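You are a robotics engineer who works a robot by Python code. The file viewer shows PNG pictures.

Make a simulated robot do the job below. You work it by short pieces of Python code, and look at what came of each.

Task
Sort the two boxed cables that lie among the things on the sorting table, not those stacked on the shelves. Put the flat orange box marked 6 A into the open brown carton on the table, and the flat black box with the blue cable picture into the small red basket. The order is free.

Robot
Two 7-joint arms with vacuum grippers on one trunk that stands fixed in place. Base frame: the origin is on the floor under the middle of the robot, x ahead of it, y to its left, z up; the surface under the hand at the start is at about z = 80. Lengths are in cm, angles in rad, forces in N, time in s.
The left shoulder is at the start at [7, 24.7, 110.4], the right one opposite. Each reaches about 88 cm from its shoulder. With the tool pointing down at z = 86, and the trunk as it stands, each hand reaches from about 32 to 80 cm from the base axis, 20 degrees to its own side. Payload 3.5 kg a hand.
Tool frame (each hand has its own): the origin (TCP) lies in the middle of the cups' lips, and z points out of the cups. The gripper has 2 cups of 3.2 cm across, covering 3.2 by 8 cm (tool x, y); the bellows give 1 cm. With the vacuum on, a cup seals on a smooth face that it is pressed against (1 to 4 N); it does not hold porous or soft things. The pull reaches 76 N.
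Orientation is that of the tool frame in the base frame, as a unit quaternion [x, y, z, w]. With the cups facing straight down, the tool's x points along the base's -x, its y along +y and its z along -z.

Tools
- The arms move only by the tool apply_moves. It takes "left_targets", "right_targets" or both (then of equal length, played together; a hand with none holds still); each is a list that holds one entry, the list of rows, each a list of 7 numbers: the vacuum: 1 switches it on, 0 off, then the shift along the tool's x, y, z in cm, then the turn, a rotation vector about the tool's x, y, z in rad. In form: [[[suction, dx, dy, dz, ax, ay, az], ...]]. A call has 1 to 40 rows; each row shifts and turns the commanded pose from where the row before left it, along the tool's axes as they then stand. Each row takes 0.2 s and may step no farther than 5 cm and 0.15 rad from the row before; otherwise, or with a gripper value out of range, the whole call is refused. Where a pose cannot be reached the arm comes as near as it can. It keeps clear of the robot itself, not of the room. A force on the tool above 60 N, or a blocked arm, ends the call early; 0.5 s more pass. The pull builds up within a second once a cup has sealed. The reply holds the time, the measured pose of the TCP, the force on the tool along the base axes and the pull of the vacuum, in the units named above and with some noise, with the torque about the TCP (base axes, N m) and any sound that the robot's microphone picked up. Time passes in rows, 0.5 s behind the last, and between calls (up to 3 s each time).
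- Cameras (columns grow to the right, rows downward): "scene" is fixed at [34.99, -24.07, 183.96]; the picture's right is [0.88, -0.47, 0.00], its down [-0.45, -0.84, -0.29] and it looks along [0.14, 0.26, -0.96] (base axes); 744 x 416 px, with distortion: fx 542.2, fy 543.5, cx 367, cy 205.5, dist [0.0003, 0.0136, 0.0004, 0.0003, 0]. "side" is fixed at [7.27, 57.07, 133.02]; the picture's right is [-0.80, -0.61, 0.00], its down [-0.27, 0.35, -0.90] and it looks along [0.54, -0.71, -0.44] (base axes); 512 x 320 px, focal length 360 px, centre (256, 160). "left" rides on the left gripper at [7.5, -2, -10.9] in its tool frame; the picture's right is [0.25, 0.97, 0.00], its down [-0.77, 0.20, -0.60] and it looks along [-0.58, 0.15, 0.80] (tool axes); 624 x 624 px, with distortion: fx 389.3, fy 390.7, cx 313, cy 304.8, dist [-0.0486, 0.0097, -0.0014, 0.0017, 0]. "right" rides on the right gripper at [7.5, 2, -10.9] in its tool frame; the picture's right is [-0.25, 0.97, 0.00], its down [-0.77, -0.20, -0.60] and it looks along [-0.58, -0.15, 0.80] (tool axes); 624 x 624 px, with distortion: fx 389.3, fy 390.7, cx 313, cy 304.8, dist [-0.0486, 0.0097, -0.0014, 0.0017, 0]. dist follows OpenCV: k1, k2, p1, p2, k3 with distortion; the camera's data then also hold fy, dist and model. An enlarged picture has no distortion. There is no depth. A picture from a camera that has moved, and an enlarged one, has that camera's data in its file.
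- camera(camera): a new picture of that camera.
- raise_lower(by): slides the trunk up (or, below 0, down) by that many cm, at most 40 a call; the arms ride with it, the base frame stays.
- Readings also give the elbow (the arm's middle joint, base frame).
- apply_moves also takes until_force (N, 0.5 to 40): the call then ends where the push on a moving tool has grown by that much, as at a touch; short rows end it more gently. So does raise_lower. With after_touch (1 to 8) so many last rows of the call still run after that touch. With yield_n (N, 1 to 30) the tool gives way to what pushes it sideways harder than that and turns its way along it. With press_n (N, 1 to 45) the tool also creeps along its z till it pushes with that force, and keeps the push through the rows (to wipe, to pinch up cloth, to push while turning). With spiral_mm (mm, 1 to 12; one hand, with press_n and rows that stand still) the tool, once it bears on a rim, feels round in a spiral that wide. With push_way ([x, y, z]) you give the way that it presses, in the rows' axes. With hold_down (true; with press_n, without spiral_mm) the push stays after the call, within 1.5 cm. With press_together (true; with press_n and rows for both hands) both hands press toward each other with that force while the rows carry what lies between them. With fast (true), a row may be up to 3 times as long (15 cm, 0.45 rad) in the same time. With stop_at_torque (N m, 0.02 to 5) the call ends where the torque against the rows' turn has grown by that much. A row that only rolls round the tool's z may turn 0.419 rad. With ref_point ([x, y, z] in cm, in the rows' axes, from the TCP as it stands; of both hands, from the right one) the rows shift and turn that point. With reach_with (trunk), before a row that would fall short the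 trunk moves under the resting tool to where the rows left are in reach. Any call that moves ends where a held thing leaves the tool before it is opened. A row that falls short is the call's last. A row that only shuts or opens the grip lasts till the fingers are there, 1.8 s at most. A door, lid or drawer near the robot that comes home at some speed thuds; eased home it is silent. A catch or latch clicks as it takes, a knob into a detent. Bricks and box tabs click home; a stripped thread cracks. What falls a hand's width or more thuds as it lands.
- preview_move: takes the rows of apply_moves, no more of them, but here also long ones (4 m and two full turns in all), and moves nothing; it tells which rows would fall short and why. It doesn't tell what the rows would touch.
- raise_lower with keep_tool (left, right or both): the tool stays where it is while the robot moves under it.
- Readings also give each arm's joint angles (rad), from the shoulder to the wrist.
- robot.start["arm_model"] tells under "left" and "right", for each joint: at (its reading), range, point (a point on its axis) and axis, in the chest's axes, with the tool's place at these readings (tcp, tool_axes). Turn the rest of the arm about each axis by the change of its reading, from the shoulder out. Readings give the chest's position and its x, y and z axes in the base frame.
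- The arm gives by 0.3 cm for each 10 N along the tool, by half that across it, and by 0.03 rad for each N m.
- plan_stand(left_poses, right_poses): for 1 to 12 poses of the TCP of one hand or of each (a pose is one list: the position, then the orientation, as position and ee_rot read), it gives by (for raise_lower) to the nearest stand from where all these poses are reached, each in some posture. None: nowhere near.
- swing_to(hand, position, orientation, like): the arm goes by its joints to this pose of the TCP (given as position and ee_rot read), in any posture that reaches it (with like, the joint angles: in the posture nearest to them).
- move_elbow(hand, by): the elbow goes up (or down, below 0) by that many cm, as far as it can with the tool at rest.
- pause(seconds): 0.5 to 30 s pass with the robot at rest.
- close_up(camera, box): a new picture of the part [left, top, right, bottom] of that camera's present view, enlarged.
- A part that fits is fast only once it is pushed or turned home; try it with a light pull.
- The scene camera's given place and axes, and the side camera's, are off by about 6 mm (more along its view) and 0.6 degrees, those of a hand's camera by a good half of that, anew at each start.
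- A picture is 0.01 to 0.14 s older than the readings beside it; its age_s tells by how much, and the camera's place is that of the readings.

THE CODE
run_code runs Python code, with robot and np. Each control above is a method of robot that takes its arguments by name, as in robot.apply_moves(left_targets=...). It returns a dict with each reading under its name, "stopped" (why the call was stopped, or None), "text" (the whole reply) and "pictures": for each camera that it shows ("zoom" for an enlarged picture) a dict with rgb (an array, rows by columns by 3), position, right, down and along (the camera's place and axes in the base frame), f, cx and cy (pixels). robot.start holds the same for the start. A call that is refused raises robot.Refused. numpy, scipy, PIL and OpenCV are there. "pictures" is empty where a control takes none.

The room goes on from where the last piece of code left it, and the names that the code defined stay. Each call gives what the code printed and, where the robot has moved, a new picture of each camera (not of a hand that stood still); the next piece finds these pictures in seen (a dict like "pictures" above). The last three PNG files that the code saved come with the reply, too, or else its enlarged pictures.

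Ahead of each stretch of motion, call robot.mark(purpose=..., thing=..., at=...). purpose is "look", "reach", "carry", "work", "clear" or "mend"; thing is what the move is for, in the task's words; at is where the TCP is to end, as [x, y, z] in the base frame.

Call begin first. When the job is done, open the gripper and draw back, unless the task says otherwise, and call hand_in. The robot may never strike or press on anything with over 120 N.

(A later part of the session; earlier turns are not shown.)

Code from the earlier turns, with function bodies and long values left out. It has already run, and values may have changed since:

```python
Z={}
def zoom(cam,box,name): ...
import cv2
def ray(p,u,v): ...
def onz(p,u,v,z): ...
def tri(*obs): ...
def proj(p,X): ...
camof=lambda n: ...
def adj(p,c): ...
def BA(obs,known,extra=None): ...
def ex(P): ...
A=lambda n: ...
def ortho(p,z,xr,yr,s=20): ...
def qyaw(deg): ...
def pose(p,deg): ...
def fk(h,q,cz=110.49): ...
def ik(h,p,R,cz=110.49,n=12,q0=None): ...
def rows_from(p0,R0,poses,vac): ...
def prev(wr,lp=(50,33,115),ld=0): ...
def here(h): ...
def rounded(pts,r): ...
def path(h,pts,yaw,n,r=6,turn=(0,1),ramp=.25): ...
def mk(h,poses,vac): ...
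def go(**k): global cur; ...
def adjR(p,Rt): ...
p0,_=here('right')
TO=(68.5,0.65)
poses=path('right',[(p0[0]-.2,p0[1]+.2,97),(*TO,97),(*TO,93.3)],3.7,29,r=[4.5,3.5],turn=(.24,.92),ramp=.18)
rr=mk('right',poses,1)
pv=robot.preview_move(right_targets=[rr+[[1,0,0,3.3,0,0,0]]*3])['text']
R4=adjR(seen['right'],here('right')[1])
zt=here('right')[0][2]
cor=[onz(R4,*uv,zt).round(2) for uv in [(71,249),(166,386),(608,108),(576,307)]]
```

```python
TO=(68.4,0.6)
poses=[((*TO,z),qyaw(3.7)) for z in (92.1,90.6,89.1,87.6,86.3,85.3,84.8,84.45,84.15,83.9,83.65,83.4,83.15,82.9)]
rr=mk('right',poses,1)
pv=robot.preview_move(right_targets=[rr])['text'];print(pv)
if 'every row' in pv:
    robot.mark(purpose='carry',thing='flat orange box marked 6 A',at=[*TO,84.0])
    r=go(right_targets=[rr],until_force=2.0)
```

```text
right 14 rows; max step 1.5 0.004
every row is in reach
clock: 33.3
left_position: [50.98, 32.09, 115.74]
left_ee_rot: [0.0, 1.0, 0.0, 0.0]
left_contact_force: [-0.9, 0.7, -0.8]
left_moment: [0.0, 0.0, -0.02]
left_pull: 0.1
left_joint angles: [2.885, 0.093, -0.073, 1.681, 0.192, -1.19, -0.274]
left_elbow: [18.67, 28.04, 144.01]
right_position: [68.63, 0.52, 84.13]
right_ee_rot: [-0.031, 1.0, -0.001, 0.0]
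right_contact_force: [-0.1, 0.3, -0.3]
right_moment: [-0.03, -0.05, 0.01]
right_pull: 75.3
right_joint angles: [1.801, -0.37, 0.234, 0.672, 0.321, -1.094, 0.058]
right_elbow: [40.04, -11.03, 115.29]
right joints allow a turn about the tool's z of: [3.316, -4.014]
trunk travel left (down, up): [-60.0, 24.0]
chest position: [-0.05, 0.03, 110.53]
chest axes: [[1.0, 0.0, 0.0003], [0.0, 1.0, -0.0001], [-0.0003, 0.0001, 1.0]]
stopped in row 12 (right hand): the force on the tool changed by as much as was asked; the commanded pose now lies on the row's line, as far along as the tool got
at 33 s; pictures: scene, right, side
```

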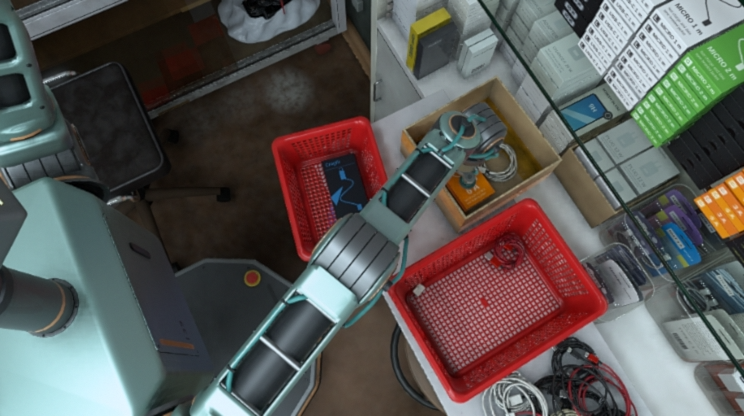

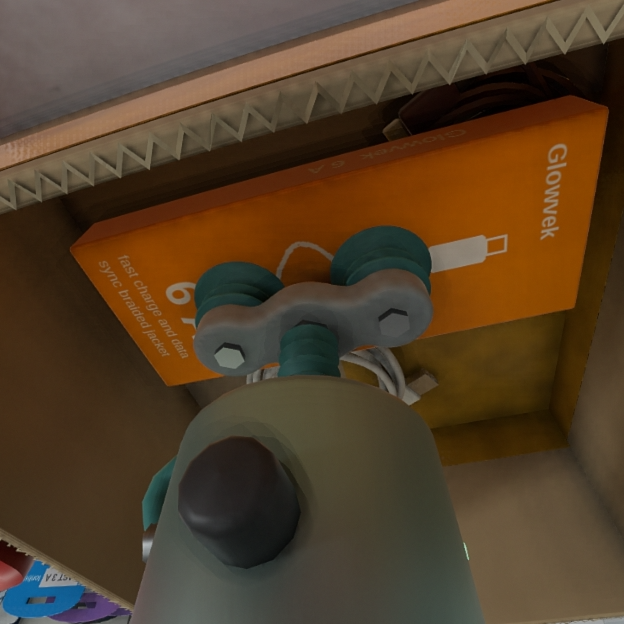

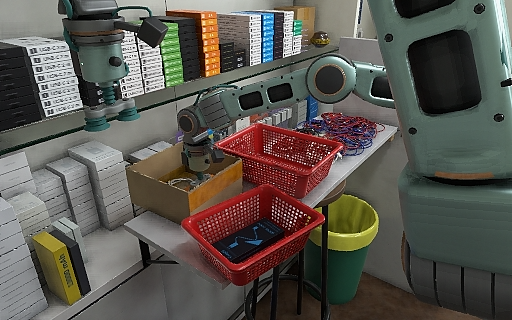

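```python
p0,_=here('right');END=(57,-18,108)
robot.mark(purpose='clear',thing='flat orange box marked 6 A',at=[p0[0],p0[1],p0[2]+3])
r=go(right_targets=[[[0,0,0,0,0,0,0]]*3+[[0,0,0,-.6,0,0,0],[0,0,0,-1.2,0,0,0],[0,0,0,-1.2,0,0,0]]])
if r['right_pull']<2 and not r['stopped']:
    p0,_=here('right')
    rr=mk('right',path('right',[(p0[0]-.5,p0[1]-.3,100),END],0,14,r=7,turn=(.3,1)),0)
    pv=robot.preview_move(right_targets=[rr])['text'];print(pv)
    if 'every row' in pv:
        robot.mark(purpose='clear',thing='flat orange box marked 6 A',at=list(END))
        r=go(right_targets=[rr])
        zoom('scene',[385,70,575,240],'s_cart3');zoom('scene',[255,105,425,275],'s_small3');zoom('side',[120,110,360,300],'d_all3')
```

```text
clock: 35.4
left_position: [51.03, 32.09, 115.72]
left_ee_rot: [0.0, 1.0, 0.0, 0.0]
left_contact_force: [0.4, -0.7, -0.4]
left_moment: [0.01, -0.01, 0.01]
left_pull: 0.2
left_joint angles: [2.885, 0.093, -0.073, 1.681, 0.192, -1.19, -0.274]
left_elbow: [18.67, 28.04, 144.01]
right_position: [68.47, 0.42, 86.95]
right_ee_rot: [-0.031, 1.0, -0.001, 0.0]
right_contact_force: [0.2, -0.3, -0.5]
right_moment: [-0.03, 0.0, -0.01]
right_pull: 0.0
right_joint angles: [1.871, -0.361, 0.257, 0.719, 0.326, -1.114, 0.058]
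right_elbow: [39.28, -11.25, 117.48]
right joints allow a turn about the tool's z of: [3.316, -4.189]
trunk travel left (down, up): [-60.0, 24.0]
chest position: [-0.0, 0.04, 110.53]
chest axes: [[1.0, 0.0, -0.0002], [0.0, 1.0, -0.0002], [0.0002, 0.0002, 1.0]]
right 14 rows; max step 3.12 0.01
every row is in reach
clock: 38.7
left_position: [51.02, 32.08, 115.73]
left_ee_rot: [0.0, 1.0, 0.0, 0.0]
left_contact_force: [-0.8, -0.7, -0.2]
left_moment: [0.0, -0.01, -0.03]
left_pull: 0.1
left_joint angles: [2.885, 0.093, -0.073, 1.681, 0.192, -1.19, -0.274]
left_elbow: [18.67, 28.04, 144.01]
right_position: [57.2, -17.88, 108.19]
right_ee_rot: [-0.004, 1.0, 0.002, -0.001]
right_contact_force: [-0.3, -0.3, 0.4]
right_moment: [0.04, 0.0, 0.01]
right_pull: 0.0
right_joint angles: [2.623, 0.03, 0.291, 1.562, 0.342, -1.061, -0.07]
right_elbow: [27.17, -24.71, 139.76]
right joints allow a turn about the tool's z of: [3.665, -3.491]
trunk travel left (down, up): [-60.0, 24.0]
chest position: [-0.01, 0.02, 110.53]
chest axes: [[1.0, 0.0, -0.0001], [0.0, 1.0, 0.0], [0.0001, 0.0, 1.0]]
s_cart3 {'position': array([ 34.99, -24.07, 183.96]), 'right': array([ 0.882, -0.47 ,  0.   ]), 'down': array([-0.45 , -0.843, -0.294]), 'along': array([ 0.139,  0.26 , -0.956]), 'f': 1333.0, 'cx': 94.3, 'cy': 332.3, 'age_s': 0.044, 'rgb': (417, 744, 3)}
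s_small3 {'position': array([ 34.99, -24.07, 183.96]), 'right': array([ 0.882, -0.47 ,  0.   ]), 'down': array([-0.45 , -0.843, -0.294]), 'along': array([ 0.139,  0.26 , -0.956]), 'f': 1332.4, 'cx': 438.3, 'cy': 246.4, 'age_s': 0.044, 'rgb': (417, 744, 3)}
d_all3 {'position': array([  7.27,  57.07, 133.02]), 'right': array([-0.796, -0.605,  0.   ]), 'down': array([-0.267,  0.352, -0.897]), 'along': array([ 0.543, -0.714, -0.442]), 'f': 605.6, 'cx': 282.9, 'cy': 84.2, 'age_s': 0.076, 'rgb': (320, 512, 3)}
at 39 s; pictures: scene, right, side, s_cart3.png, s_small3.png, d_all3.png
```

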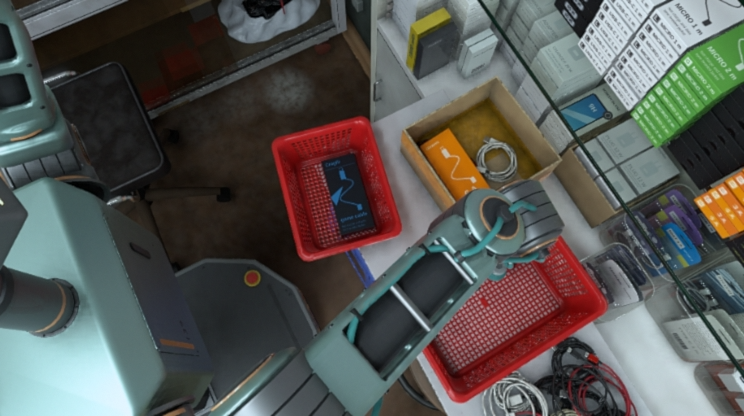

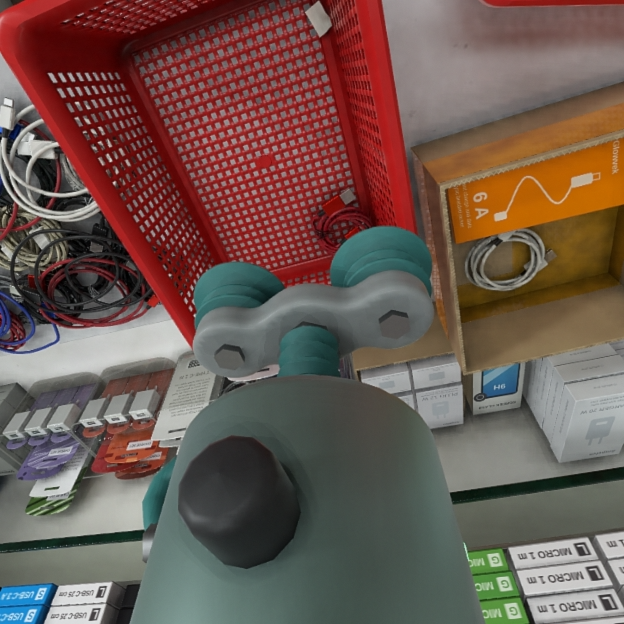

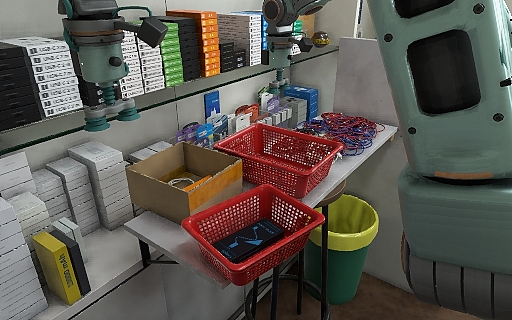

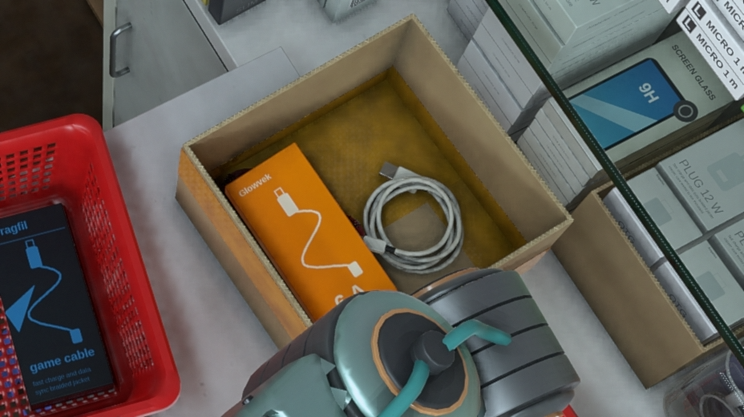

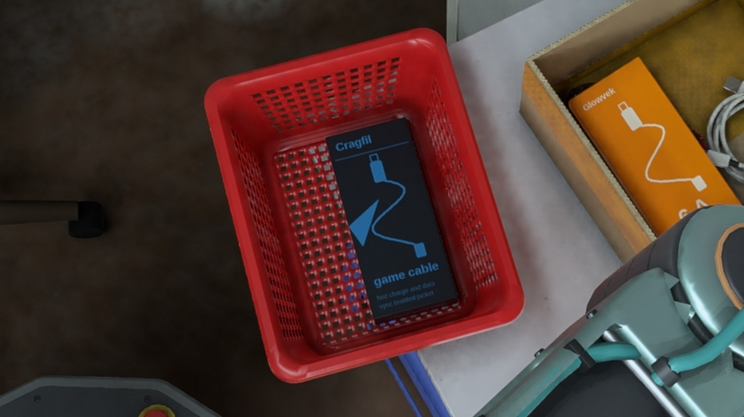

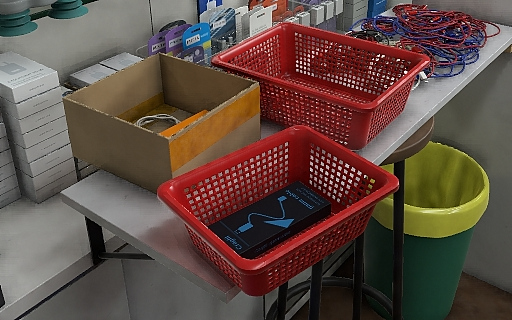

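```python
R5=adjR(seen['right'],here('right')[1]);s3=A('s_cart3')
print(tri((s3,355,269),(R5,501,216)),tri((s3,287,205),(R5,582,180)))
a=np.asarray(Z['s_cart3']['rgb']).astype(float);b=np.asarray(zoom('scene',[385,70,575,240],'s_cart4')['rgb']).astype(float)
print(np.abs(cv2.GaussianBlur(a,(0,0),2)-cv2.GaussianBlur(b,(0,0),2))[130:300,220:400].max())
```

```text
(array([69.54, -2.32, 84.96]), [0.1, 0.1]) (array([67.55,  4.76, 85.16]), [0.02, 0.02])
s_cart4 {'position': array([ 34.99, -24.07, 183.96]), 'right': array([ 0.882, -0.47 ,  0.   ]), 'down': array([-0.45 , -0.843, -0.294]), 'along': array([ 0.139,  0.26 , -0.956]), 'f': 1333.0, 'cx': 94.3, 'cy': 332.3, 'age_s': 0.044, 'rgb': (417, 744, 3)}
0.9972974507684853
at 39 s; pictures: s_cart4.png
```

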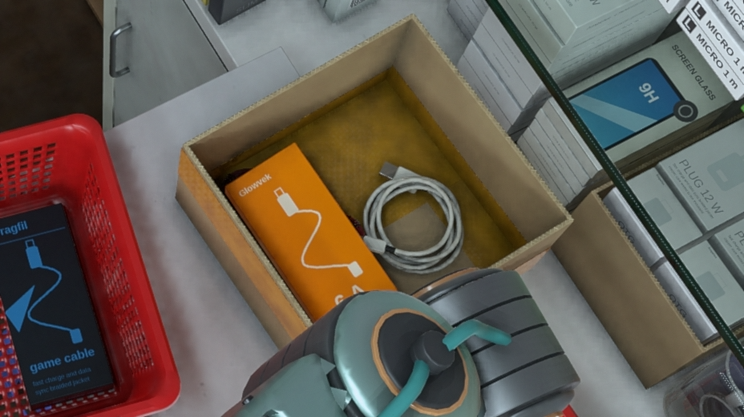

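Request:
hand_in()

```text
Handed in.
```

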